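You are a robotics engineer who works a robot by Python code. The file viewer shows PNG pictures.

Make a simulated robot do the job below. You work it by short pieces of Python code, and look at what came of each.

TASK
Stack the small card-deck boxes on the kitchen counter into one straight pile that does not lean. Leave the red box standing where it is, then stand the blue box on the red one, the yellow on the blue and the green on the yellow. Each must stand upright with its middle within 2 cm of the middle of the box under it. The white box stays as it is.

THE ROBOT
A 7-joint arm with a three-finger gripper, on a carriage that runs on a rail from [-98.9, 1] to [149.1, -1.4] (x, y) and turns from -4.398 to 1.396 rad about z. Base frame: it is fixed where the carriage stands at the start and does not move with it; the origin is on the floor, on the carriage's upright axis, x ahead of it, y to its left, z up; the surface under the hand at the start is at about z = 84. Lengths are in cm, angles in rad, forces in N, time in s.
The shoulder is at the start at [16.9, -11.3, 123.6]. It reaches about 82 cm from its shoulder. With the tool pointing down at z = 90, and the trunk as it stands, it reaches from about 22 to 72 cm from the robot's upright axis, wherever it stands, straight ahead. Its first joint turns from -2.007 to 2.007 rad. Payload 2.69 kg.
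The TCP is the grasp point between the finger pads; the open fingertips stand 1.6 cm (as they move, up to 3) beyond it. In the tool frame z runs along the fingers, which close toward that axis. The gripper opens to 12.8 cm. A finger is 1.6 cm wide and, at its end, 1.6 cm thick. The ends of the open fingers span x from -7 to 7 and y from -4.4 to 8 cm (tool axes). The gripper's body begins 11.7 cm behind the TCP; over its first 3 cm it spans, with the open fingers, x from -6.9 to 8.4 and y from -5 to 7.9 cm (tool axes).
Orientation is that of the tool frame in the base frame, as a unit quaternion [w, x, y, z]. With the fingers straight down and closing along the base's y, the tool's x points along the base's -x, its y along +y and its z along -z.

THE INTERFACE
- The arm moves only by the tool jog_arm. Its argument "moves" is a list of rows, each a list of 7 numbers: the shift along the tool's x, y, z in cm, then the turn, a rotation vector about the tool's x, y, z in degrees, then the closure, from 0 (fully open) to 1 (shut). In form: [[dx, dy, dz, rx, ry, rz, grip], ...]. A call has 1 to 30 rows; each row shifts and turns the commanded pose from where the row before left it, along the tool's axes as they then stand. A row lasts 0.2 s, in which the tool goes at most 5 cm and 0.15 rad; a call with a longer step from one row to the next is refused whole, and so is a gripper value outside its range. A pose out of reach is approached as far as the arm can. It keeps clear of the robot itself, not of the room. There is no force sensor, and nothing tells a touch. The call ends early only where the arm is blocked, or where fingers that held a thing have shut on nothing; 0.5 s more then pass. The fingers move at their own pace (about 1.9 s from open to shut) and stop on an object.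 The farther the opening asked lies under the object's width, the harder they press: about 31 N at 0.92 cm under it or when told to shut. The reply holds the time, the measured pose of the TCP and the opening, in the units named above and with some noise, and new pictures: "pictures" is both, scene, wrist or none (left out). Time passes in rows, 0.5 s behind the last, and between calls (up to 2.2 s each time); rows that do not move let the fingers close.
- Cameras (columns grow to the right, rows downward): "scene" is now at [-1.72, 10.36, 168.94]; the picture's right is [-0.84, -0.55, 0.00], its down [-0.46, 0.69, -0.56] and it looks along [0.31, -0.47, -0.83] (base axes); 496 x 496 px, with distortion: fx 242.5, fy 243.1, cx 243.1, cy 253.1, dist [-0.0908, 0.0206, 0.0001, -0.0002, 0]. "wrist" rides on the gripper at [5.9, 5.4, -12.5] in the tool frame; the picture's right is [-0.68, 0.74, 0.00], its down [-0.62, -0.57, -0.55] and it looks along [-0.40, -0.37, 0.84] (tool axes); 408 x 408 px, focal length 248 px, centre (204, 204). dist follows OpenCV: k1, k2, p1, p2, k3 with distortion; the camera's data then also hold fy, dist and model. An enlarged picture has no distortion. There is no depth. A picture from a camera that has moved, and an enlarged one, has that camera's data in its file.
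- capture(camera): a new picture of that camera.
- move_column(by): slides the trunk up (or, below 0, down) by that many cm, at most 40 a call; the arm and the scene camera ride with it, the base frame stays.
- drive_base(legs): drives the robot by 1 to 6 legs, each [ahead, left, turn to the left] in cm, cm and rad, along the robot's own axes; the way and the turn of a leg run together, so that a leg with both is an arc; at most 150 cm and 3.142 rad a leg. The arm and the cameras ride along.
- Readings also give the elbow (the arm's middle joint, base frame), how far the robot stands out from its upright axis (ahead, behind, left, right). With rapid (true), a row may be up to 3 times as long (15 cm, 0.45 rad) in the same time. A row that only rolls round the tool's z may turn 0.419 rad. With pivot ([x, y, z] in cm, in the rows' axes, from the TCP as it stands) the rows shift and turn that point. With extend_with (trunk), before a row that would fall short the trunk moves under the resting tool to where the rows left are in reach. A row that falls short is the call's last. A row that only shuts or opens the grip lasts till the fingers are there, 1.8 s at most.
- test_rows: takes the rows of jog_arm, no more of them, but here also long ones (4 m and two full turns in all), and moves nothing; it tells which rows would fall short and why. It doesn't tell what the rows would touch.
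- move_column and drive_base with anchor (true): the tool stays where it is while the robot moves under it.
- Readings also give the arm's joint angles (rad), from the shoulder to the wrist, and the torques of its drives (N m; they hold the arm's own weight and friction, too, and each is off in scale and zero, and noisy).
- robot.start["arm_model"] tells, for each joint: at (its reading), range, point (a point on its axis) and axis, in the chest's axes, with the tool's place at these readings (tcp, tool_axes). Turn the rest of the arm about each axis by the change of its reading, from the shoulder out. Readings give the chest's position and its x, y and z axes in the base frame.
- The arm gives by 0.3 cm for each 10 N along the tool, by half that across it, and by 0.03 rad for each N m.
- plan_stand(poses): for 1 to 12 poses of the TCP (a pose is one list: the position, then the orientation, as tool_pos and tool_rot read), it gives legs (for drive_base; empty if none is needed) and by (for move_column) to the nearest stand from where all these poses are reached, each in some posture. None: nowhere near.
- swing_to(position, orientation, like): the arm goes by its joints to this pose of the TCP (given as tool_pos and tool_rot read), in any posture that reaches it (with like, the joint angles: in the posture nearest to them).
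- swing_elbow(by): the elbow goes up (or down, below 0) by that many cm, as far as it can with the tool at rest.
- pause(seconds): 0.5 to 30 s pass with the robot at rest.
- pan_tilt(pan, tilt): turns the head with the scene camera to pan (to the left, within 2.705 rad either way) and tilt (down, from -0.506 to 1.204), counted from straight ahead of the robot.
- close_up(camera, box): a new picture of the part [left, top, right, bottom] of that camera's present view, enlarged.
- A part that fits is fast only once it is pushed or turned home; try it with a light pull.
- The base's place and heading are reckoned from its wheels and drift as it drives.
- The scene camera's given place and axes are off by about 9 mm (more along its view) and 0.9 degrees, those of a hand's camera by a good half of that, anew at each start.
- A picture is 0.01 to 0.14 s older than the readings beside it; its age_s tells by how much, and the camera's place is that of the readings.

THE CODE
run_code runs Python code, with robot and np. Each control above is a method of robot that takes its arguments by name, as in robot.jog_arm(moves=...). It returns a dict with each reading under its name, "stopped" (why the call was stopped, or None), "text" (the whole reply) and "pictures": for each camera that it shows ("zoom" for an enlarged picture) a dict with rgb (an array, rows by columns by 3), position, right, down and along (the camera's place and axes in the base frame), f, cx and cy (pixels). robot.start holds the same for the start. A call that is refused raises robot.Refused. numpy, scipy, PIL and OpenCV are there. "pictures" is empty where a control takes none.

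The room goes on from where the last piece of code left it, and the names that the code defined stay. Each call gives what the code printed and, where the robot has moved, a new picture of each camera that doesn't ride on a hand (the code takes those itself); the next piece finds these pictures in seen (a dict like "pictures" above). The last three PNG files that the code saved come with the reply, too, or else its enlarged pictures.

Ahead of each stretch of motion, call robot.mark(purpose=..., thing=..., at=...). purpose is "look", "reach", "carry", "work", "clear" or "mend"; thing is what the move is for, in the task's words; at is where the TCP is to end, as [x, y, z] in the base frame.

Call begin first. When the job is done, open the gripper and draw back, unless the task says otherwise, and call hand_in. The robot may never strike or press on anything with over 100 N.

Request:
begin()

```text
The code runs in /workdir/runs/start0.
time_s: 0.0
tool_pos: [36.2, -33.72, 122.41]
tool_rot: [0.0, 0.001, 1.0, 0.0]
finger_gap: 12.8
joint angles: [0.803, 0.066, 0.093, 1.775, -0.442, 1.515, -1.309]
joint torques: [-1.01, 0.38, -8.72, -3.81, 0.05, -0.14, 0.03]
elbow: [20.64, -15.89, 153.89]
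trunk travel left (down, up): [-87.3, 11.7]
robot x, y, heading: [0.24, 0.39, -0.004]
stands out: [170.2, 120.0, 23.0, 38.8]
chest position: [-0.04, 0.04, 125.68]
chest axes: [[1.0, 0.0, 0.0], [0.0, 1.0, 0.0], [0.0, 0.0, 1.0]]
head pan, tilt: [-0.99, 0.981]
at 0 s; pictures: scene
```

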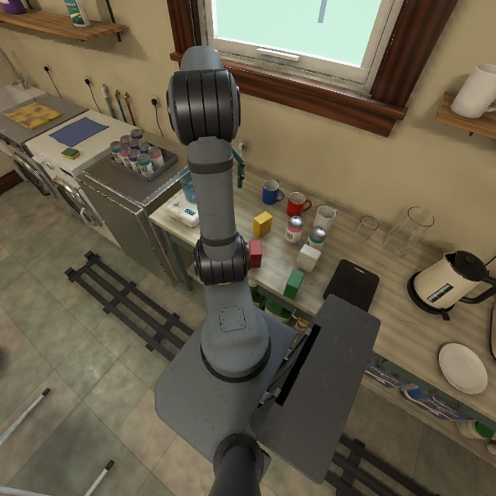

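```python
import json
from PIL import Image
s=robot.start
for k,v in s.items():
    if k!='pictures': print(k, v)
print({k:(v if k!='rgb' else v.shape) for k,v in s['pictures']['scene'].items()})
r=robot.close_up(camera='scene', box=[210,180,350,320])
z0=r['pictures']['zoom']
print({k:(v if k!='rgb' else v.shape) for k,v in z0.items()})
Image.fromarray(z0['rgb']).save('z0.png')
r=robot.capture(camera='wrist')
w0=r['pictures']['wrist']
print({k:(v if k!='rgb' else v.shape) for k,v in w0.items()})
Image.fromarray(w0['rgb']).resize((816,816),Image.LANCZOS).save('w0.png')
```

```text
stopped None
text time_s: 0.0
tool_pos: [36.2, -33.72, 122.41]
tool_rot: [0.0, 0.001, 1.0, 0.0]
finger_gap: 12.8
joint angles: [0.803, 0.066, 0.093, 1.775, -0.442, 1.515, -1.309]
joint torques: [-1.01, 0.38, -8.72, -3.81, 0.05, -0.14, 0.03]
elbow: [20.64, -15.89, 153.89]
trunk travel left (down, up): [-87.3, 11.7]
robot x, y, heading: [0.24, 0.39, -0.004]
stands out: [170.2, 120.0, 23.0, 38.8]
chest position: [-0.04, 0.04, 125.68]
chest axes: [[1.0, 0.0, 0.0], [0.0, 1.0, 0.0], [0.0, 0.0, 1.0]]
head pan, tilt: [-0.99, 0.981]
time_s 0.0
tool_pos [36.2, -33.72, 122.41]
tool_rot [0.0, 0.001, 1.0, 0.0]
finger_gap 12.8
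joint angles [0.803, 0.066, 0.093, 1.775, -0.442, 1.515, -1.309]
joint torques [-1.01, 0.38, -8.72, -3.81, 0.05, -0.14, 0.03]
elbow [20.64, -15.89, 153.89]
trunk travel left (down, up) [-87.3, 11.7]
robot x, y, heading [0.24, 0.39, -0.004]
stands out [170.2, 120.0, 23.0, 38.8]
chest position [-0.04, 0.04, 125.68]
chest axes [[1.0, 0.0, 0.0], [0.0, 1.0, 0.0], [0.0, 0.0, 1.0]]
head pan, tilt [-0.99, 0.981]
arm_model {'at': [0.80233, 0.06562, 0.09198, 1.7757, -0.44157, 1.51442, -1.30952], 'range': [[-1.95477, 1.95477], [-2.35619, 2.35619], [-0.31416, 2.70526], [0.03491, 2.56563], [-2.86234, 2.86234], [-2.86234, 2.86234], [-3.00197, 3.00197]], 'point': [[6.0, 0.0, -10.0], [16.91, -11.29, -2.0], [16.91, -11.29, 0.0], [20.88, -15.97, 28.28], [26.15, -22.19, 29.45], [35.95, -33.76, 24.82], [35.95, -33.76, 17.82]], 'axis': [[0.0, 0.0, -1.0], [0.0, 0.0, -1.0], [0.763, 0.6464, 0.0], [0.763, 0.6464, 0.0], [0.6182, -0.7296, -0.2925], [0.8365, 0.2237, -0.5002], [-0.0001, 0.0, -1.0]], 'slides': [False, False, False, False, False, False, False], 'tcp': [35.95, -33.76, -3.18], 'tool_axes': [[-1.0, 0.0, 0.0001], [0.0, 1.0, 0.0], [-0.0001, 0.0, -1.0]]}
{'position': array([ -1.72,  10.36, 168.94]), 'right': array([-0.836 , -0.5487,  0.    ]), 'down': array([-0.4557,  0.6944, -0.5569]), 'along': array([ 0.3055, -0.4656, -0.8306]), 'f': 242.5, 'cx': 243.1, 'cy': 253.1, 'fy': 243.1, 'dist': array([-0.0908,  0.0206,  0.0001, -0.0002,  0.    ]), 'model': 'radial', 'age_s': 0.042, 'rgb': (496, 496, 3)}
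{'position': array([ -1.72,  10.36, 168.94]), 'right': array([-0.836 , -0.5487,  0.    ]), 'down': array([-0.4557,  0.6944, -0.5569]), 'along': array([ 0.3055, -0.4656, -0.8306]), 'f': 839.9, 'cx': 115.8, 'cy': 259.0, 'age_s': 0.042, 'rgb': (496, 496, 3)}
{'position': array([ 30.  , -28.32, 134.96]), 'right': array([ 6.768e-01,  7.362e-01, -4.000e-04]), 'down': array([ 0.6159, -0.5657,  0.5483]), 'along': array([ 0.4034, -0.3714, -0.8362]), 'f': 248.5, 'cx': 204.0, 'cy': 204.0, 'age_s': 0.034, 'rgb': (408, 408, 3)}
at 0 s; pictures: z0.png, w0.png
```

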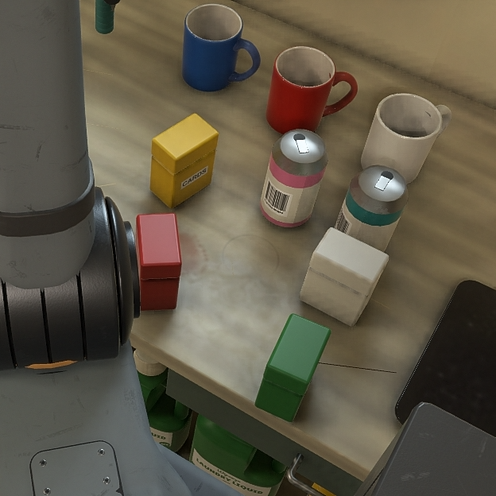

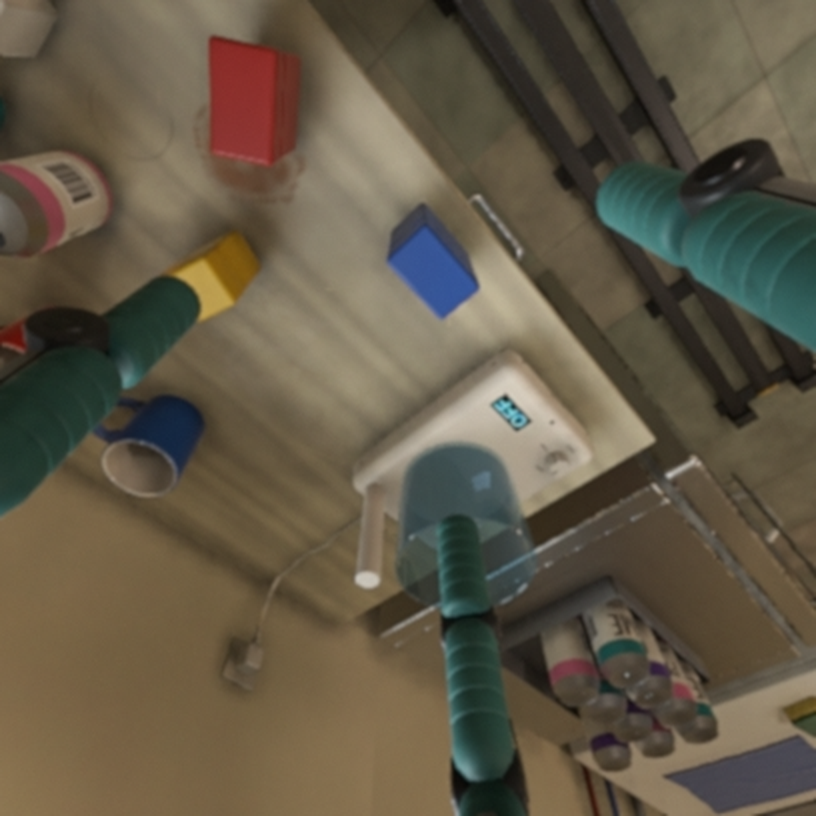

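```python
import cv2
def zoom(cam, box, name=None, scale=None):
    r=robot.close_up(camera=cam, box=box)
    p=r['pictures']['zoom']
    if name:
        im=Image.fromarray(p['rgb'])
        if scale: im=im.resize((int(im.width*scale),int(im.height*scale)),Image.LANCZOS)
        im.save(name+'.png')
    return p
zr=zoom('scene',[225,205,295,275],'zr',2)
zg=zoom('scene',[265,235,335,305],'zg',2)
wb=zoom('wrist',[175,90,255,170],'wb',2)
for p in (zr,zg,wb): print({k:(v if k!='rgb' else v.shape) for k,v in p.items()})
```

```text
{'position': array([ -1.72,  10.36, 168.94]), 'right': array([-0.836 , -0.5487,  0.    ]), 'down': array([-0.4557,  0.6944, -0.5569]), 'along': array([ 0.3055, -0.4656, -0.8306]), 'f': 1706.7, 'cx': 128.0, 'cy': 341.0, 'age_s': 0.042, 'rgb': (496, 496, 3)}
{'position': array([ -1.72,  10.36, 168.94]), 'right': array([-0.836 , -0.5487,  0.    ]), 'down': array([-0.4557,  0.6944, -0.5569]), 'along': array([ 0.3055, -0.4656, -0.8306]), 'f': 1680.8, 'cx': -152.0, 'cy': 128.9, 'age_s': 0.042, 'rgb': (496, 496, 3)}
{'position': array([ 30.  , -28.32, 134.96]), 'right': array([ 6.768e-01,  7.362e-01, -4.000e-04]), 'down': array([ 0.6159, -0.5657,  0.5483]), 'along': array([ 0.4034, -0.3714, -0.8362]), 'f': 1267.1, 'cx': 147.9, 'cy': 581.4, 'age_s': 0.034, 'rgb': (408, 408, 3)}
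at 0 s; pictures: zr.png, zg.png, wb.png
```

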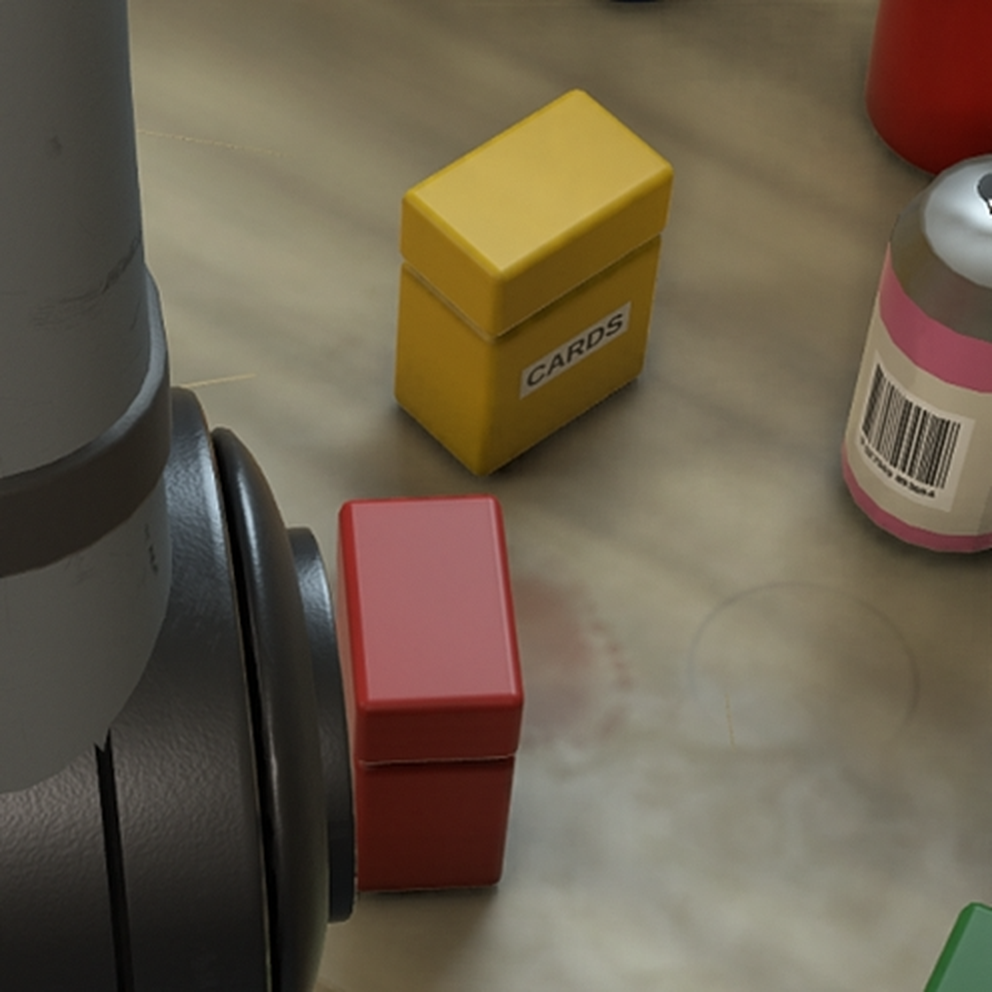

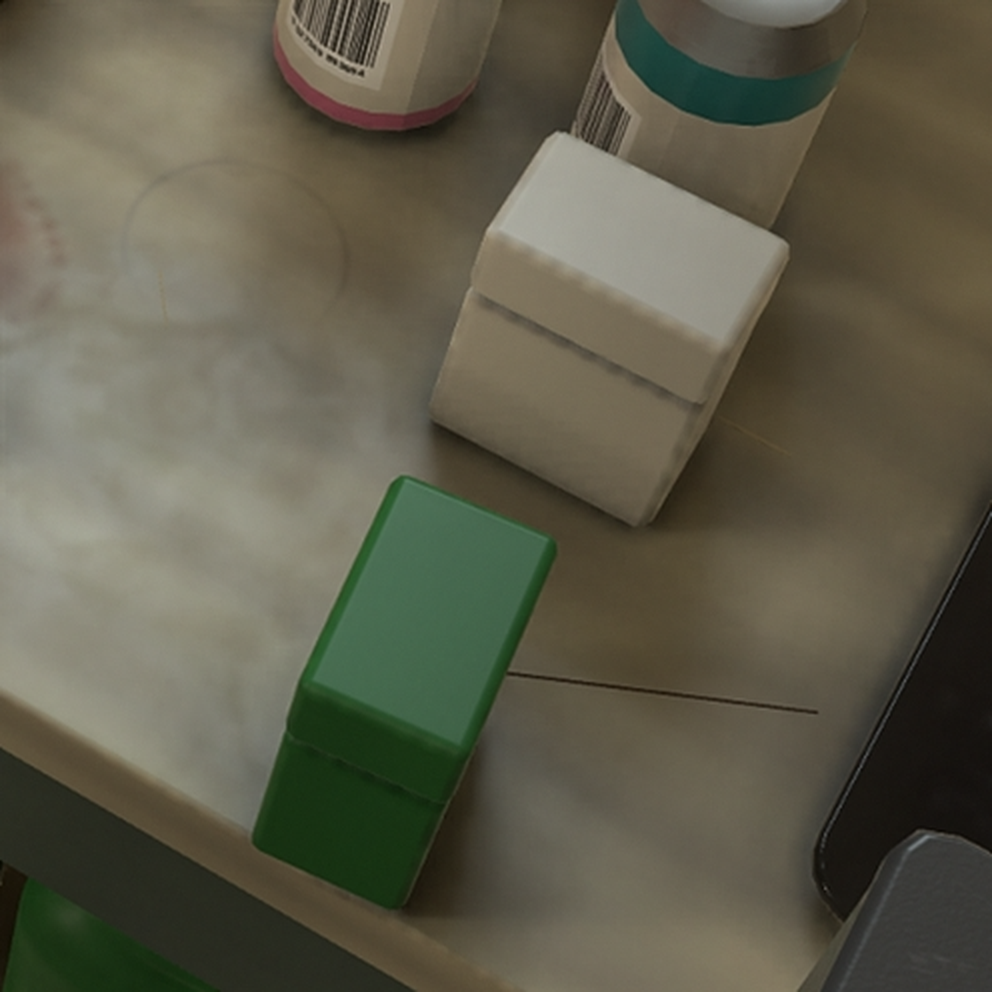

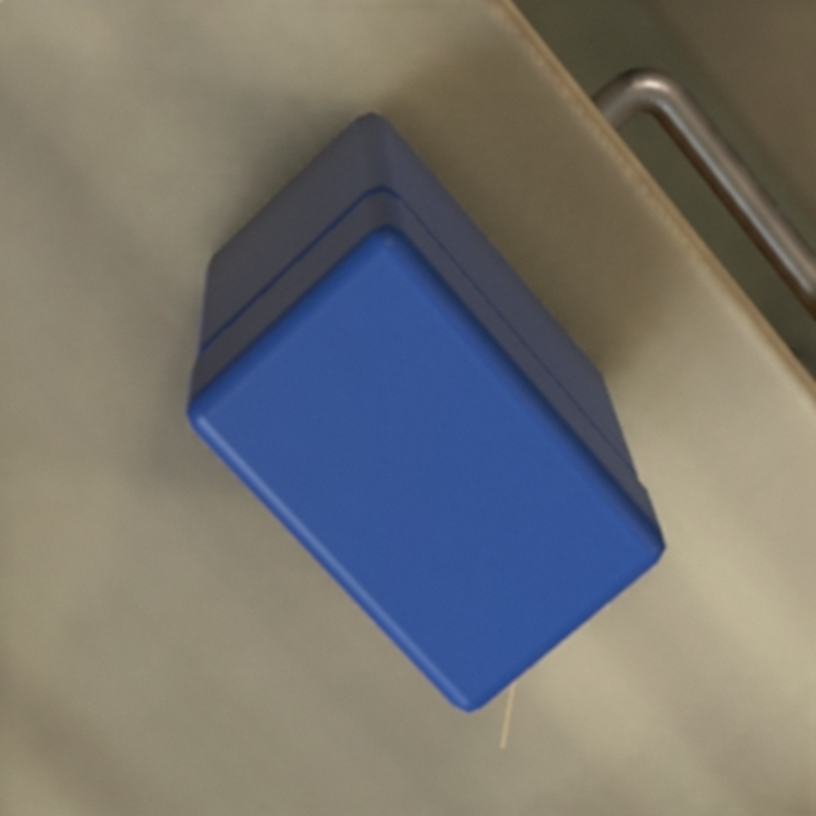

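```python
wr=zoom('wrist',[85,10,165,90],'wr',2)
wy=zoom('wrist',[70,100,150,180],'wy',2)
for p in (wr,wy): print({k:(v if k!='rgb' else v.shape) for k,v in p.items()})
Image.fromarray(s['pictures']['scene']['rgb']).resize((992,992),Image.LANCZOS).save('s0.png')
```

```text
{'position': array([ 30.  , -28.32, 134.96]), 'right': array([ 6.768e-01,  7.362e-01, -4.000e-04]), 'down': array([ 0.6159, -0.5657,  0.5483]), 'along': array([ 0.4034, -0.3714, -0.8362]), 'f': 1267.1, 'cx': 606.9, 'cy': 989.4, 'age_s': 0.034, 'rgb': (408, 408, 3)}
{'position': array([ 30.  , -28.32, 134.96]), 'right': array([ 6.768e-01,  7.362e-01, -4.000e-04]), 'down': array([ 0.6159, -0.5657,  0.5483]), 'along': array([ 0.4034, -0.3714, -0.8362]), 'f': 1267.1, 'cx': 683.4, 'cy': 530.4, 'age_s': 0.034, 'rgb': (408, 408, 3)}
at 0 s; pictures: wr.png, wy.png, s0.png
```

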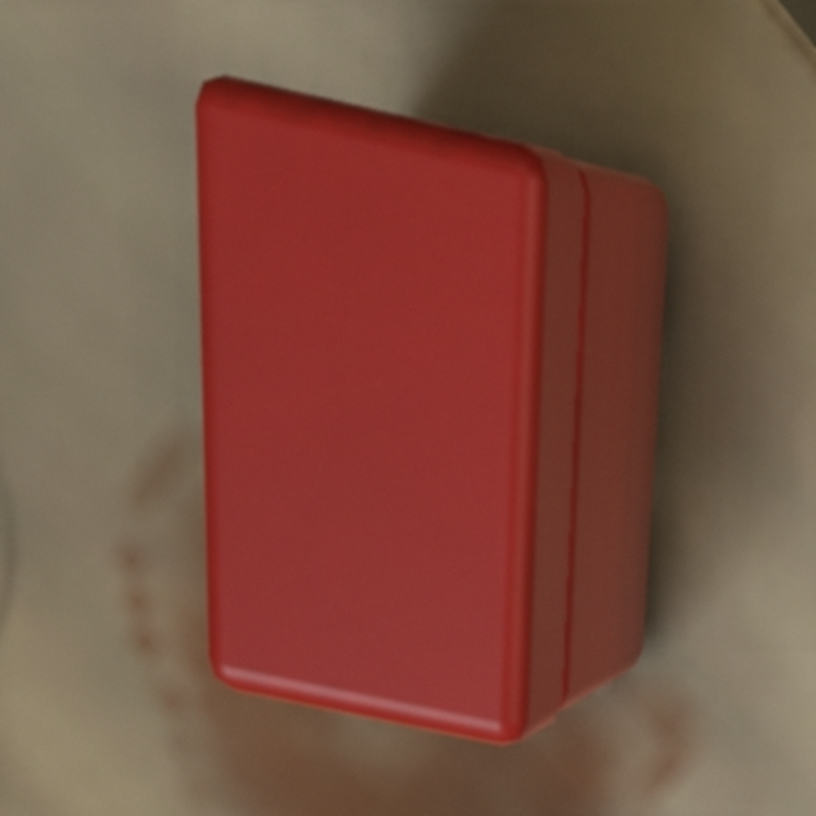

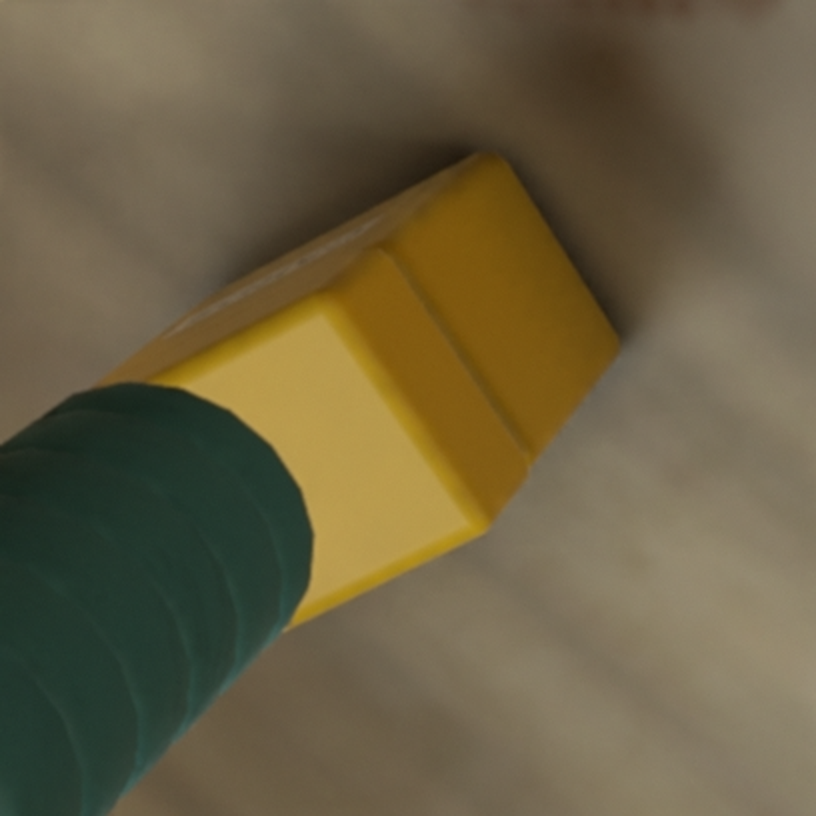

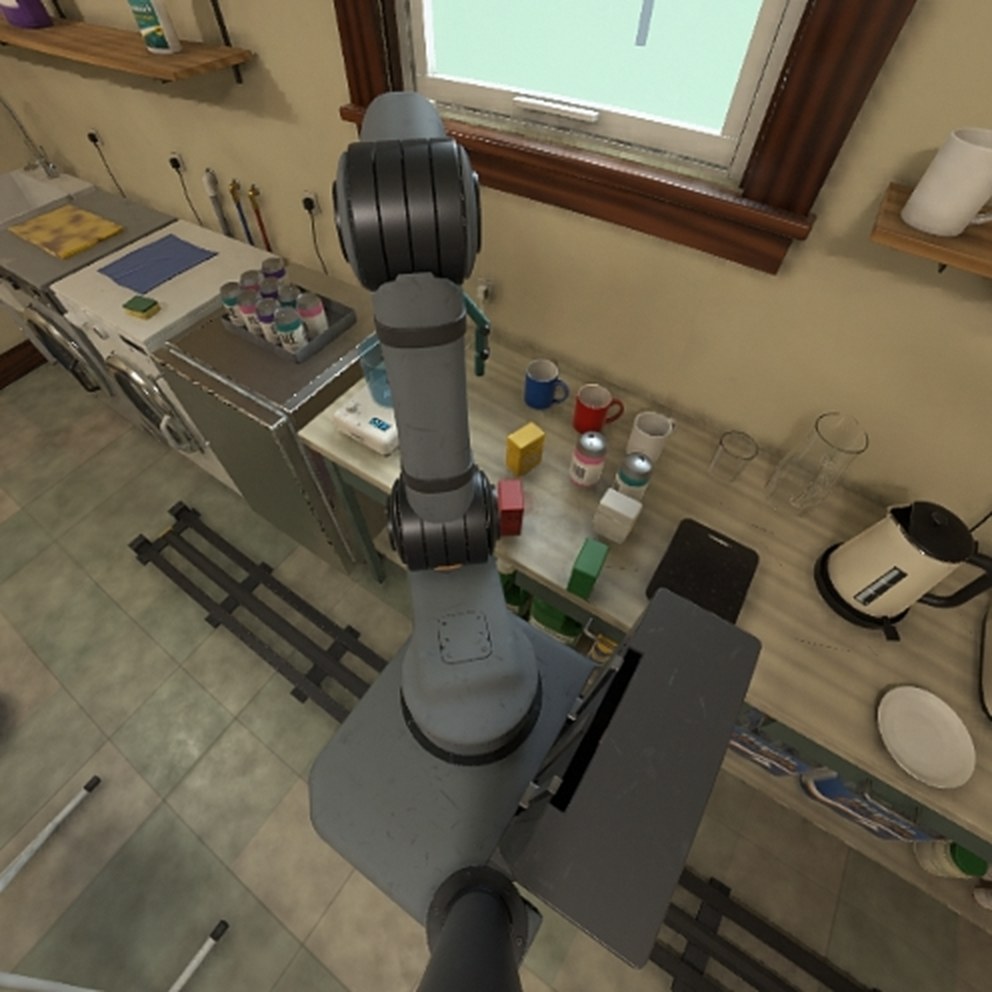

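```python
from scipy.optimize import least_squares
from scipy.spatial.transform import Rotation as Rot
def ray(p,u,v,sc=2):
    u=(u+0.5)/sc-0.5 if False else u/sc; v=v/sc
    d=p['along']+p['right']*(u-p['cx'])/p['f']+p['down']*(v-p['cy'])/p.get('fy',p['f'])
    return np.array(p['position'],float), d/np.linalg.norm(d)
def onz(p,u,v,z,sc=2):
    o,d=ray(p,u,v,sc); return o+d*(z-o[2])/d[2]
def tri(obs):
    A=np.zeros((3,3));b=np.zeros(3)
    for o,d in obs:
        M=np.eye(3)-np.outer(d,d);A+=M;b+=M@o
    x=np.linalg.solve(A,b)
    return x,[np.linalg.norm(np.cross(x-o,d)) for o,d in obs]
np.set_printoptions(precision=2,suppress=True)
for a,b in [((340,500),(524,750)),((498,493),(211,685)),((525,703),(197,72)),((357,710),(547,148)),((357,892),(668,188))]:
    print('red',tri([ray(zr,*a),ray(wr,*b)]))
for a,b in [((500,282),(330,297)),((402,195),(492,528)),((482,478),(490,146)),((393,400),(623,345))]:
    print('yel',tri([ray(zr,*a),ray(wy,*b)]))
for nm,p,top,bot in [('yel',zr,[(402,195),(577,85),(677,168),(500,282)],[(393,400),(482,478),(641,375)]),
  ('red',zr,[(340,500),(498,493),(525,703),(357,710)],[(499,885),(357,892)]),
  ('green',zg,[(400,472),(560,541),(467,757),(298,685)],[(250,843),(402,912)]),
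  ('white',zg,[(555,128),(793,243),(722,357),(486,235)],[(428,418),(645,529)]),
  ('blue',wb,[(386,222),(670,548),(468,718),(184,414)],[(371,108),(208,262),(603,372)]),
  ('redw',wr,[(197,72),(547,148),(524,750),(211,685)],[(668,188),(643,660)])]:
    print(nm); 
    for t in top: print('  top',onz(p,*t,93))
    for t in bot: print('  bot',onz(p,*t,84))
```

```text
red (array([ 27.34, -39.2 ,  92.88]), [np.float64(0.5932318827377752), np.float64(0.5932318827378028)])
red (array([ 23.7 , -41.71,  93.23]), [np.float64(0.6657080185168844), np.float64(0.6657080185168788)])
red (array([ 19.39, -35.82,  93.54]), [np.float64(0.6030967237518092), np.float64(0.6030967237517975)])
red (array([ 22.99, -33.15,  93.47]), [np.float64(0.5671912548145646), np.float64(0.5671912548145579)])
red (array([ 22.9 , -33.4 ,  83.59]), [np.float64(0.5198301609290876), np.float64(0.5198301609290862)])
yel (array([ 27.85, -48.78,  92.75]), [np.float64(0.7099717828914252), np.float64(0.709971782891431)])
yel (array([ 32.12, -50.23,  92.52]), [np.float64(0.694279081593685), np.float64(0.6942790815936738)])
yel (array([ 27.75, -48.71,  83.36]), [np.float64(0.731062431889923), np.float64(0.7310624318899197)])
yel (array([ 32.01, -50.24,  82.69]), [np.float64(0.7027871034949011), np.float64(0.702787103494884)])
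yel
  top [ 32.12 -49.1   93.  ]
  top [ 30.03 -55.79  93.  ]
  top [ 25.84 -54.51  93.  ]
  top [ 27.96 -47.8   93.  ]
  bot [ 31.8  -48.64  84.  ]
  bot [ 27.83 -47.53  84.  ]
  bot [ 25.73 -53.84  84.  ]
red
  top [ 27.6  -38.58  93.  ]
  top [ 24.06 -41.19  93.  ]
  top [ 19.84 -35.58  93.  ]
  top [ 23.47 -32.93  93.  ]
  bot [ 19.81 -35.21  84.  ]
  bot [ 23.1  -32.77  84.  ]
green
  top [  7.17 -36.66  93.  ]
  top [  2.8  -37.07  93.  ]
  top [  2.11 -30.24  93.  ]
  top [  6.53 -29.71  93.  ]
  bot [  6.37 -29.49  84.  ]
  bot [  2.01 -29.96  84.  ]
white
  top [  8.55 -49.02  93.  ]
  top [  1.46 -49.03  93.  ]
  top [  1.59 -44.56  93.  ]
  top [  8.58 -44.68  93.  ]
  bot [  8.36 -44.34  84.  ]
  bot [  1.46 -44.4   84.  ]
blue
  top [ 38.02 -33.78  93.  ]
  top [ 45.32 -33.75  93.  ]
  top [ 45.36 -38.31  93.  ]
  top [ 38.05 -38.27  93.  ]
  bot [ 38.   -33.78  84.  ]
  bot [ 37.96 -38.    84.  ]
  bot [ 44.84 -33.66  84.  ]
redw
  top [ 18.86 -36.42  93.  ]
  top [ 22.52 -33.65  93.  ]
  top [ 26.97 -39.65  93.  ]
  top [ 23.28 -42.38  93.  ]
  bot [ 22.6  -33.74  84.  ]
  bot [ 26.84 -39.35  84.  ]
at 0 s; pictures: none, as the robot has not moved
```

```python
def colmask(rgb,col):
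    im=cv2.GaussianBlur(rgb,(0,0),0.7)
    hsv=cv2.cvtColor(im,cv2.COLOR_RGB2HSV).astype(int)
    h,sa,v=hsv[...,0],hsv[...,1],hsv[...,2]
    if col=='red': m=((h<9)|(h>168))&(sa>75)
    if col=='blue': m=(h>100)&(h<135)&(sa>25)
    if col=='yellow': m=(h>14)&(h<30)&(sa>135)
    if col=='green': m=(h>48)&(h<76)&(sa>60)
    m=m.astype(np.uint8)
    m=cv2.morphologyEx(m,cv2.MORPH_OPEN,np.ones((3,3),np.uint8))
    m=cv2.morphologyEx(m,cv2.MORPH_CLOSE,np.ones((5,5),np.uint8))
    return m
def contour(p,col,step=4,excl=None):
    m=colmask(p['rgb'],col)
    m4=cv2.resize(cv2.GaussianBlur(m.astype(np.float32),(0,0),1.0),None,fx=4,fy=4,interpolation=cv2.INTER_LINEAR)>0.5
    cs,_=cv2.findContours(m4.astype(np.uint8),cv2.RETR_EXTERNAL,cv2.CHAIN_APPROX_NONE)
    c=max(cs,key=cv2.contourArea)[:,0,:][::step*4]
    c=(c+0.5)/4
    H,W=m.shape
    c=c[(c[:,0]>3)&(c[:,0]<W-3)&(c[:,1]>3)&(c[:,1]<H-3)]
    if excl is not None: c=c[~excl(c[:,0]*2,c[:,1]*2)]
    return c
def show(items,name):
    ims=[]
    for p,c in items:
        im=cv2.resize(p['rgb'],(500,500),interpolation=cv2.INTER_CUBIC).copy()
        k=500/p['rgb'].shape[0]
        for q in c: cv2.circle(im,(int(q[0]*k),int(q[1]*k)),1,(255,255,255),-1)
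        ims.append(im)
    while len(ims)%3 and len(ims)>3: ims.append(np.zeros_like(ims[0]))
    rows=[np.hstack(ims[i:i+3]) for i in range(0,len(ims),3)]
    Image.fromarray(np.vstack(rows)).save(name+'.png')
items=[(zr,contour(zr,'red')),(zr,contour(zr,'yellow')),(zg,contour(zg,'green')),(wb,contour(wb,'blue')),(wr,contour(wr,'red')),(wy,contour(wy,'yellow'))]
show(items,'cont')
def quat_for(ang):
    # tool down, tool y at azimuth ang (deg)
    a=np.radians(ang); y=np.array([np.cos(a),np.sin(a),0]); z=np.array([0,0,-1.]); x=np.cross(y,z)
    R=np.column_stack([x,y,z]); q=Rot.from_matrix(R).as_quat(); return [q[3],q[0],q[1],q[2]],R
for sgn in (0,180):
    poses=[[41.7,-36,90]+quat_for(180-sgn)[0],[23,-38,100]+quat_for(126-sgn)[0],[29,-52,90]+quat_for(72.6-sgn)[0],[23,-38,113]+quat_for(126-sgn)[0],[4.3,-34,90]+quat_for(95.5-sgn)[0],[4.3,-34,122]+quat_for(95.5-sgn)[0],[23,-38,130]+quat_for(126-sgn)[0]]
    print(robot.plan_stand(poses=[[float(x) for x in p] for p in poses])['text'])
```

```text
legs: []
by: 0.0
legs: []
by: 0.0
at 0 s; pictures: scene, cont.png
```

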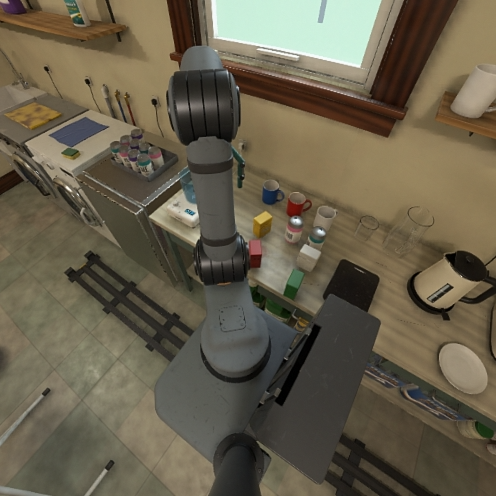

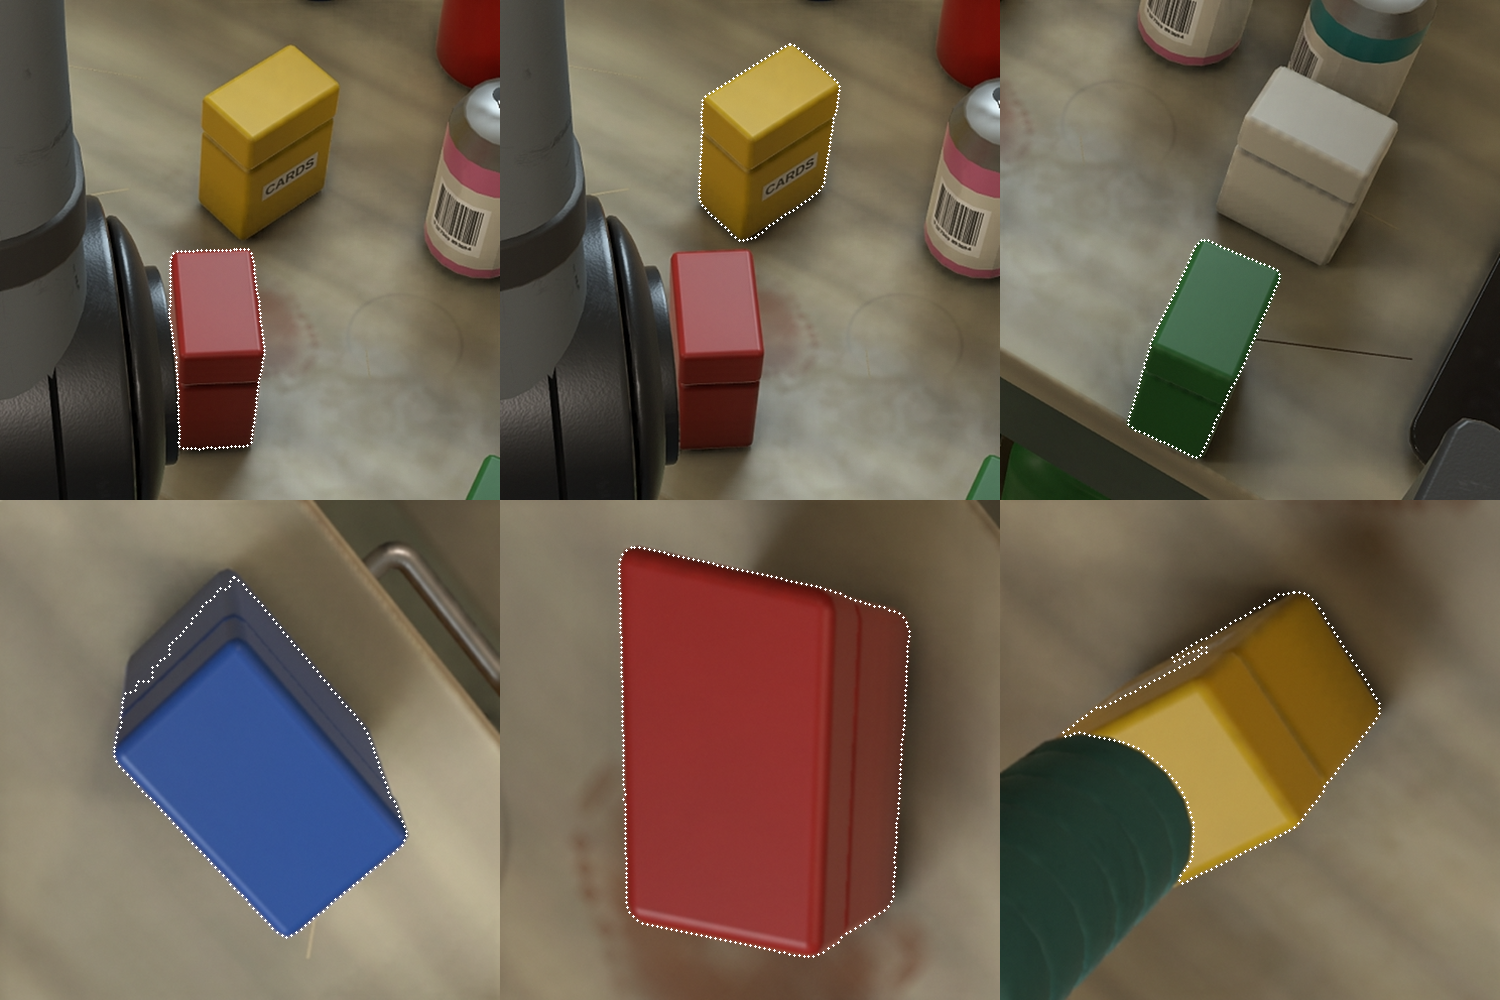

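```python
_cm=colmask
def colmask(rgb,col):
    if col!='blue': return _cm(rgb,col)
    im=cv2.GaussianBlur(rgb,(0,0),0.7).astype(float)
    m=((im[...,2]+1)/(im[...,1]+1)>0.92)&((im[...,2]+1)/(im[...,0]+1)>0.88)&((im[...,1]<im[...,0]*1.25)|(im[...,2]>im[...,1]*1.15))
    m=m.astype(np.uint8)
    m=cv2.morphologyEx(m,cv2.MORPH_OPEN,np.ones((3,3),np.uint8))
    return cv2.morphologyEx(m,cv2.MORPH_CLOSE,np.ones((5,5),np.uint8))
def sdf_rb(P,half,rho):
    q=np.abs(P)-(half-rho)
    return np.linalg.norm(np.maximum(q,0),axis=-1)+np.minimum(q.max(-1),0)-rho
def raymin(o,D,half,rho):
    t0=-(D@o); a=t0-8; b=t0+8; g=0.381966
    for i in range(26):
        t1=a+g*(b-a); t2=b-g*(b-a)
        f1=sdf_rb(o+D*t1[:,None],half,rho); f2=sdf_rb(o+D*t2[:,None],half,rho)
        k=f1<f2; b=np.where(k,t2,b); a=np.where(k,a,t1)
    return sdf_rb(o+D*((a+b)/2)[:,None],half,rho)
def boxres(o,D,c,R,dims):
    # c: centre of the box; dims L,W,H,rho,lid overhang
    L,W,H,rho,dl=dims; hl=2.6
    o=R.T@(o-c); D=D@R
    a=raymin(o-np.array([0,0,H/2-hl/2]),D,np.array([L/2,W/2,hl/2]),rho)
    b=raymin(o,D,np.array([L/2-dl,W/2-dl,H/2]),rho)
    return np.minimum(a,b)
def camrays(p,c,e):
    Rc=np.column_stack([p['right'],p['down'],p['along']])
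    o=np.array(p['position'])+Rc@e[:3]
    Rc=Rc@Rot.from_rotvec(np.radians(e[3:6])).as_matrix()
    k=1+(e[6] if len(e)>6 else 0)
    d=np.column_stack([(c[:,0]-p['cx'])/p['f']/k,(c[:,1]-p['cy'])/p['f']/k,np.ones(len(c))])
    d=d@Rc.T
    return o,d/np.linalg.norm(d,axis=1)[:,None]
Rz=lambda a: Rot.from_euler('z',a,degrees=True).as_matrix()
OBS=[('s','red',zr,contour(zr,'red',excl=lambda u,v:(u<365)&(v>720))),('s','yellow',zr,contour(zr,'yellow')),('s','green',zg,contour(zg,'green')),
     ('w','blue',wb,contour(wb,'blue',8)),('w','red',wr,contour(wr,'red',8)),('w','yellow',wy,contour(wy,'yellow',8,excl=lambda u,v:(u<325)|((u<440)&(v<300))))]
P={'es':np.zeros(7),'ew':np.zeros(7),'dims':np.array([7.1,4.5,9.5,0.3,0.05]),'zt':np.array([84.]),
   'red':np.array([23.2,-37.7,-53.8]),'yellow':np.array([29,-52,72.6]),'green':np.array([4.5,-33.5,95.5]),'blue':np.array([41.7,-36,0.])}
def fit(P,OBS,verbose=True):
    keys=list(P); x0=np.concatenate([P[k] for k in keys])
    def un(x):
        Q={};i=0
        for k in keys: Q[k]=x[i:i+len(P[k])]; i+=len(P[k])
        return Q
    def parts(Q):
        out=[]
        for cam,nm,p,c in OBS:
            o,D=camrays(p,c,Q['e'+cam]); b=Q[nm]
            lev=int(nm[-1]) if nm[-1].isdigit() else 0
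            out.append(boxres(o,D,np.array([b[0],b[1],Q['zt'][0]+Q['dims'][2]*(0.5+lev)]),Rz(b[2]),Q['dims']))
        return out
    def f(x):
        Q=un(x); r=np.concatenate(parts(Q))/0.03
        r=np.sign(r)*np.sqrt(np.log1p(r*r))*0.5
        return np.concatenate([r,Q['es']/np.array([.5,.5,.8,.5,.5,.5,.005]),Q['ew']/np.array([.3,.3,.45,.3,.3,.3,.005]),(Q['zt']-84)/0.5,(Q['dims'][3:]-[.3,.05])/.1])
    so=least_squares(lambda d:f(x0+d-1),np.ones(len(x0)),diff_step=1e-4,max_nfev=40)
    Q=un(x0+so.x-1); sd=un(np.sqrt(np.diag(np.linalg.pinv(so.jac.T@so.jac))))
    if verbose:
        for k in keys: print(k,np.round(Q[k],3),'+-',sd[k])
        print([(o[0],o[1],round(float(np.median(np.abs(r))),3)) for o,r in zip(OBS,parts(Q))])
    return Q
import time; t=time.time()
P=fit(P,OBS); print(time.time()-t)
```

```text
es [ 0.22 -0.64 -0.73  0.11  0.09 -0.29  0.  ] +- [0.33 0.32 0.65 0.16 0.16 0.23 0.  ]
ew [ 0.2  -0.28  0.55  0.02  0.07  0.25  0.01] +- [0.27 0.27 0.35 0.18 0.18 0.21 0.  ]
dims [7.13 4.49 9.83 0.32 0.07] +- [0.07 0.04 0.1  0.03 0.01]
zt [84.43] +- [0.44]
red [ 23.57 -37.47 -53.39] +- [0.31 0.33 0.3 ]
yellow [ 28.88 -52.12  72.28] +- [0.33 0.41 0.45]
green [  4.6  -33.88  96.04] +- [0.35 0.33 0.34]
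blue [ 41.56 -35.66   0.01] +- [0.33 0.34 0.39]
[('s', 'red', 0.021), ('s', 'yellow', 0.022), ('s', 'green', 0.016), ('w', 'blue', 0.017), ('w', 'red', 0.013), ('w', 'yellow', 0.012)]
10.792927026748657
at 0 s; pictures: none, as the robot has not moved
```

```python
def q2R(q): return Rot.from_quat([q[1],q[2],q[3],q[0]]).as_matrix()
cmd={'p':np.array([35.92,-33.73,122.47]),'a':90.0,'g':0.0}
def rows_from(states,start=None):
    st=start or cmd; p=st['p'].copy(); R=quat_for(st['a'])[1]; rows=[]
    for (q,a,g) in states:
        q=np.array(q,float); R2=quat_for(a)[1]
        rows.append([float(x) for x in list(R.T@(q-p))+list(np.degrees(Rot.from_matrix(R.T@R2).as_rotvec()))+[g]])
        p,R=q,R2
    return rows
for sg in (0,180):
    B=[41.6,-35.7];Rr=[23.6,-37.5];Y=[28.9,-52.1];G=[4.6,-33.9]
    ab,ar,ay,ag=180-sg,126.6-sg,72.3-sg,96-sg
    seq=[(B+[102],ab),(B+[91],ab),(B+[104],ab),(Rr+[104],ar),(Rr+[101],ar),(Rr+[110],ar),(Y+[108],ay),(Y+[91],ay),(Y+[114],ay),(Rr+[114],ar),(Rr+[111],ar),(Rr+[120],ar),(G+[118],ag),(G+[91],ag),(G+[124],ag),(Rr+[124],ar),(Rr+[121],ar),(Rr+[133],ar)]
    r=robot.test_rows(moves=rows_from([(q,a,0.3) for q,a in seq]))
    print(sg,r['text'])
```

```text
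0 every row is in reach
180 every row is in reach
at 0 s; pictures: scene
```

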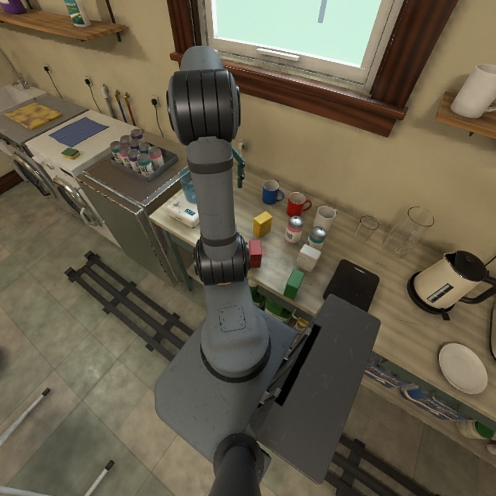

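```python
for nm,u,v,z in [('dev corner',510,352,87),('dev corner2',355,468,87),('dev c3',592,442,87),('glass base near',458,445,87.5),('glass base l',402,490,87.5),('glass base r',515,490,87.5),('post base',375,490,87)]:
    print(nm,onz(w0,u,v,z))
for z in (95,100,105): print('post top',onz(w0,368,580,z),'rim l',onz(w0,397,560,z),'rim r',onz(w0,535,560,z))
for nm,u,v,z in [('pink top',301,146,96.5),('teal top',383,183,96.5),('blue mug',213,22,93.5),('red mug',305,66,93.5),('white mug',409,115,93.5)]:
    print(nm,onz(z0,u,v,z,1))
a=zoom('wrist',[160,160,320,320],'dev',2)
b=zoom('scene',[200,120,280,200],'fing',2)
```

```text
dev corner [ 55.25 -36.68  87.  ]
dev corner2 [ 55.26 -60.6   87.  ]
dev c3 [ 71.79 -36.58  87.  ]
glass base near [ 60.87 -48.57  87.5 ]
glass base l [ 61.62 -58.46  87.5 ]
glass base r [ 71.41 -47.81  87.5 ]
post base [ 59.59 -61.35  87.  ]
post top [ 64.75 -67.04  95.  ] rim l [ 64.48 -61.84  95.  ] rim r [ 75.7  -49.61  95.  ]
post top [ 60.4 -62.2 100. ] rim l [ 60.16 -57.64 100.  ] rim r [ 69.98 -46.95 100.  ]
post top [ 56.05 -57.35 105.  ] rim l [ 55.85 -53.45 105.  ] rim r [ 64.27 -44.28 105.  ]
pink top [ 15.77 -54.83  96.5 ]
teal top [  5.78 -54.91  96.5 ]
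blue mug [ 36.07 -70.86  93.5 ]
red mug [ 22.1  -70.03  93.5 ]
white mug [  7.7 -69.3  93.5]
at 0 s; pictures: dev.png, fing.png
```

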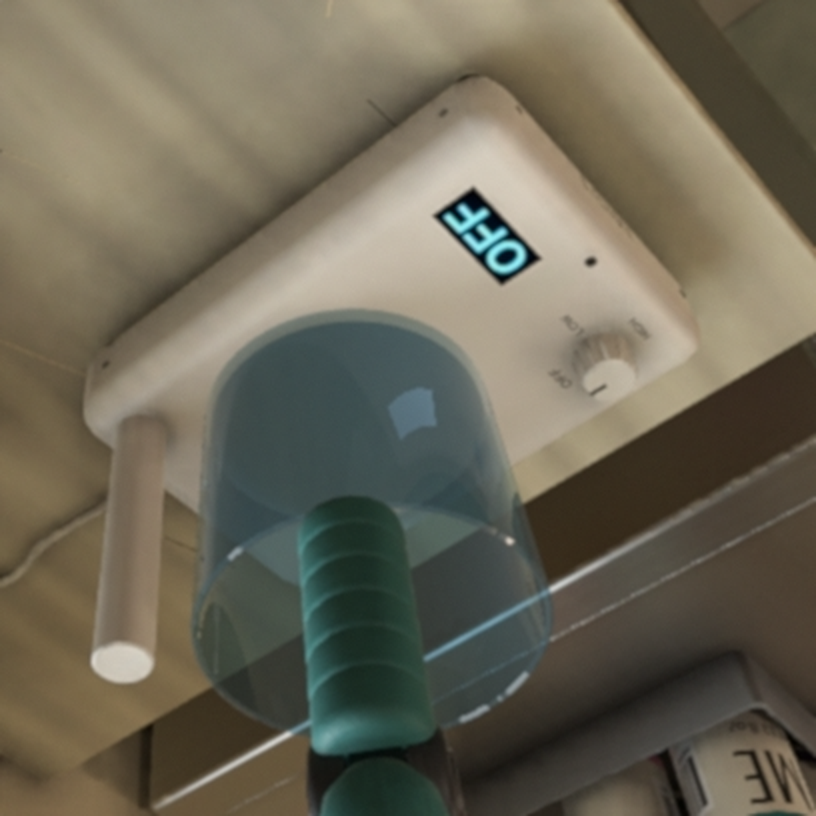

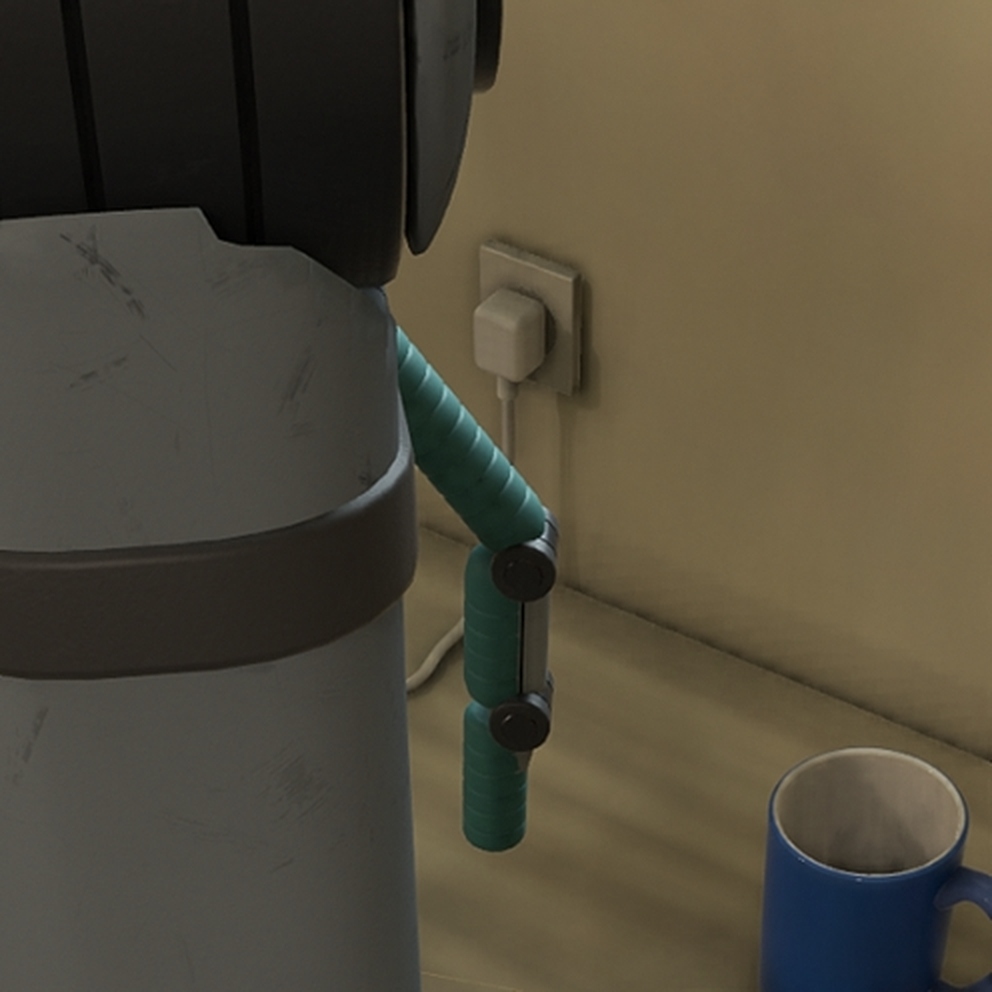

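```python
def ease(n,ramp=0.25):
    t=(np.arange(2000)+.5)/2000; v=np.minimum(1,np.minimum(t,1-t)/ramp); v=np.sin(v*np.pi/2)
    s_=np.concatenate([[0],np.cumsum(v)]); s_/=s_[-1]
    return np.interp(np.arange(1,n+1)/n,np.linspace(0,1,2001),s_)
def rounded(pts,rad):
    pts=[np.array(p,float) for p in pts]; out=[pts[0]]
    for i in range(1,len(pts)-1):
        a,b,c=pts[i-1],pts[i],pts[i+1]; r_=rad[i-1] if hasattr(rad,'__len__') else rad
        la,lc=np.linalg.norm(a-b),np.linalg.norm(c-b)
        p0=b+(a-b)/la*min(r_,la*(0.98 if i==1 else .5)); p1=b+(c-b)/lc*min(r_,lc*(0.98 if i==len(pts)-2 else .5))
        for t in np.linspace(0,1,20): out.append((1-t)**2*p0+2*t*(1-t)*b+t*t*p1)
    out.append(pts[-1]); return np.array(out)
def plan(wps,a=None,g=None,rad=4,vmax=3.5,wmax=7.5,aspan=(0,1),gspan=(0,1),nmin=3):
    c=rounded([cmd['p']]+list(wps),rad); L=np.concatenate([[0],np.cumsum(np.linalg.norm(np.diff(c,axis=0),axis=1))])
    a=cmd['a'] if a is None else a; g=cmd['g'] if g is None else g
    for n in range(nmin,31):
        u=ease(n); pts=np.column_stack([np.interp(u*L[-1],L,c[:,k]) for k in range(3)])
        an=cmd['a']+(a-cmd['a'])*np.clip((u-aspan[0])/(aspan[1]-aspan[0]),0,1)
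        gs=cmd['g']+(g-cmd['g'])*np.clip((u-gspan[0])/(gspan[1]-gspan[0]),0,1)
        if np.linalg.norm(np.diff(np.vstack([cmd['p'],pts]),axis=0),axis=1).max()<=vmax and np.abs(np.diff(np.r_[cmd['a'],an])).max()<=wmax: break
    return list(zip(pts,an,gs))
LOG=[]
def go(states):
    r=robot.jog_arm(moves=rows_from(states))
    cmd.update(p=np.array(states[-1][0],float),a=float(states[-1][1]),g=float(states[-1][2]))
    LOG.append(r); print(len(states),'rows; cmd',cmd,'stopped',r['stopped']); print(r['text']); return r
def udir(a): return np.array([np.cos(np.radians(a)),np.sin(np.radians(a))])
OFF=1.0
gb=P['blue'][:2]+OFF*udir(0)
robot.mark(purpose='reach',thing='blue box',at=[float(gb[0]),float(gb[1]),91.3])
r=go(plan([[gb[0],gb[1],106],[gb[0],gb[1],100]],a=0,g=0.25,rad=6,aspan=(0,1),gspan=(0.1,0.8)))
w1=robot.capture(camera='wrist')['pictures']['wrist']
Image.fromarray(w1['rgb']).resize((816,816),Image.LANCZOS).save('w1.png'); print(w1['position'])
```

```text
15 rows; cmd {'p': array([ 42.56, -35.66, 100.  ]), 'a': 0.0, 'g': 0.25} stopped None
time_s: 3.4
tool_pos: [42.61, -35.5, 99.82]
tool_rot: [-0.002, 0.705, 0.709, -0.001]
finger_gap: 9.7
joint angles: [0.45, 0.456, 0.688, 1.881, -0.175, 0.668, 0.492]
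joint torques: [-1.53, 0.63, -14.04, -2.39, 0.06, -0.26, 0.02]
elbow: [33.08, -23.44, 145.49]
joints allow a turn about the tool's z of: [2.618, -3.665]
trunk travel left (down, up): [-87.3, 11.7]
robot x, y, heading: [0.24, 0.39, -0.004]
stands out: [170.2, 120.0, 23.0, 42.5]
chest position: [-0.04, 0.02, 125.68]
chest axes: [[1.0, 0.0, 0.0], [0.0, 1.0, 0.0002], [0.0, -0.0002, 1.0]]
head pan, tilt: [-0.99, 0.981]
[ 48.08 -29.58 112.42]
at 3 s; pictures: scene, w1.png
```

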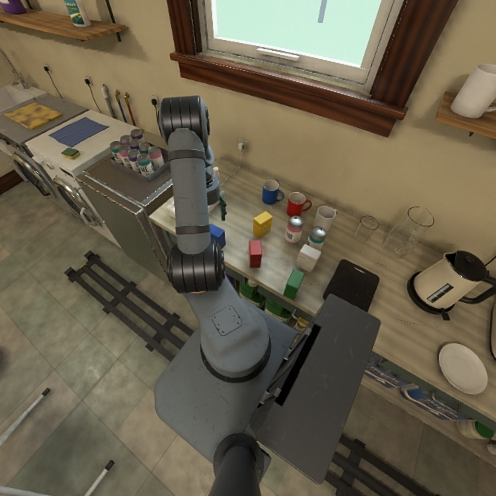

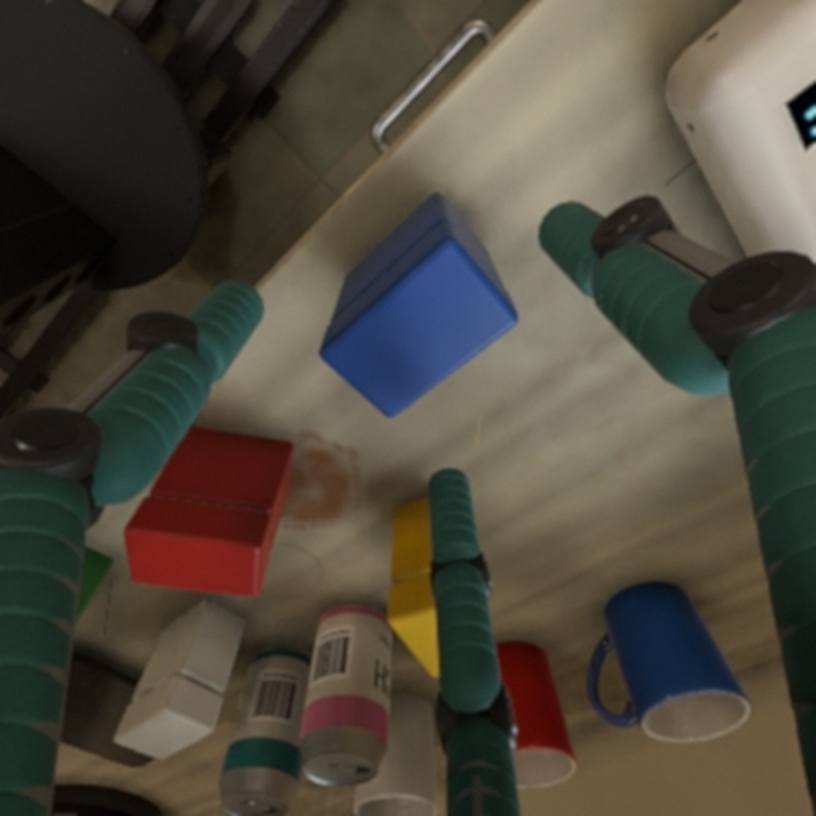

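```python
wb1=zoom('wrist',[148,92,268,212]); wr1=zoom('wrist',[52,202,158,308]); zr1=zoom('scene',[200,205,280,285]); wy1=zoom('wrist',[160,240,264,344])
new=[('w','blue',wb1,contour(wb1,'blue',8)),('w','red',wr1,contour(wr1,'red',8,excl=lambda u,v:(u<360)&(v<470))),('s','red',zr1,contour(zr1,'red')),('w','yellow',wy1,contour(wy1,'yellow',8,excl=lambda u,v:(u>410)))]
show([(o[2],o[3]) for o in new]+[(zr1,contour(zr1,'blue'))],'cont')
OBS+=new
P=fit(P,OBS)
print({k:(v if k!='rgb' else v.shape) for k,v in wb1.items()})
```

```text
es [ 0.56 -0.76 -0.91  0.28  0.14 -0.05  0.01] +- [0.27 0.23 0.46 0.11 0.14 0.2  0.  ]
ew [-0.16  0.23  0.91 -0.1  -0.13  0.24  0.  ] +- [0.06 0.16 0.24 0.08 0.14 0.19 0.  ]
dims [7.26 4.55 9.86 0.37 0.07] +- [0.02 0.01 0.04 0.03 0.01]
zt [83.89] +- [0.29]
red [ 23.6  -38.41 -53.66] +- [0.04 0.06 0.26]
yellow [ 28.95 -53.27  72.1 ] +- [0.07 0.05 0.39]
green [  4.46 -34.68  95.82] +- [0.08 0.14 0.34]
blue [ 41.86 -36.57  -0.43] +- [0.02 0.03 0.29]
[('s', 'red', 0.024), ('s', 'yellow', 0.021), ('s', 'green', 0.023), ('w', 'blue', 0.014), ('w', 'red', 0.013), ('w', 'yellow', 0.021), ('w', 'blue', 0.008), ('w', 'red', 0.013), ('s', 'red', 0.024), ('w', 'yellow', 0.024)]
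{'position': array([ 48.08, -29.58, 112.42]), 'right': array([ 0.74, -0.67, -0.  ]), 'down': array([-0.56, -0.62,  0.55]), 'along': array([-0.37, -0.4 , -0.84]), 'f': 844.8, 'cx': 190.4, 'cy': 380.8, 'age_s': 0.017, 'rgb': (408, 408, 3)}
at 3 s; pictures: cont.png
```

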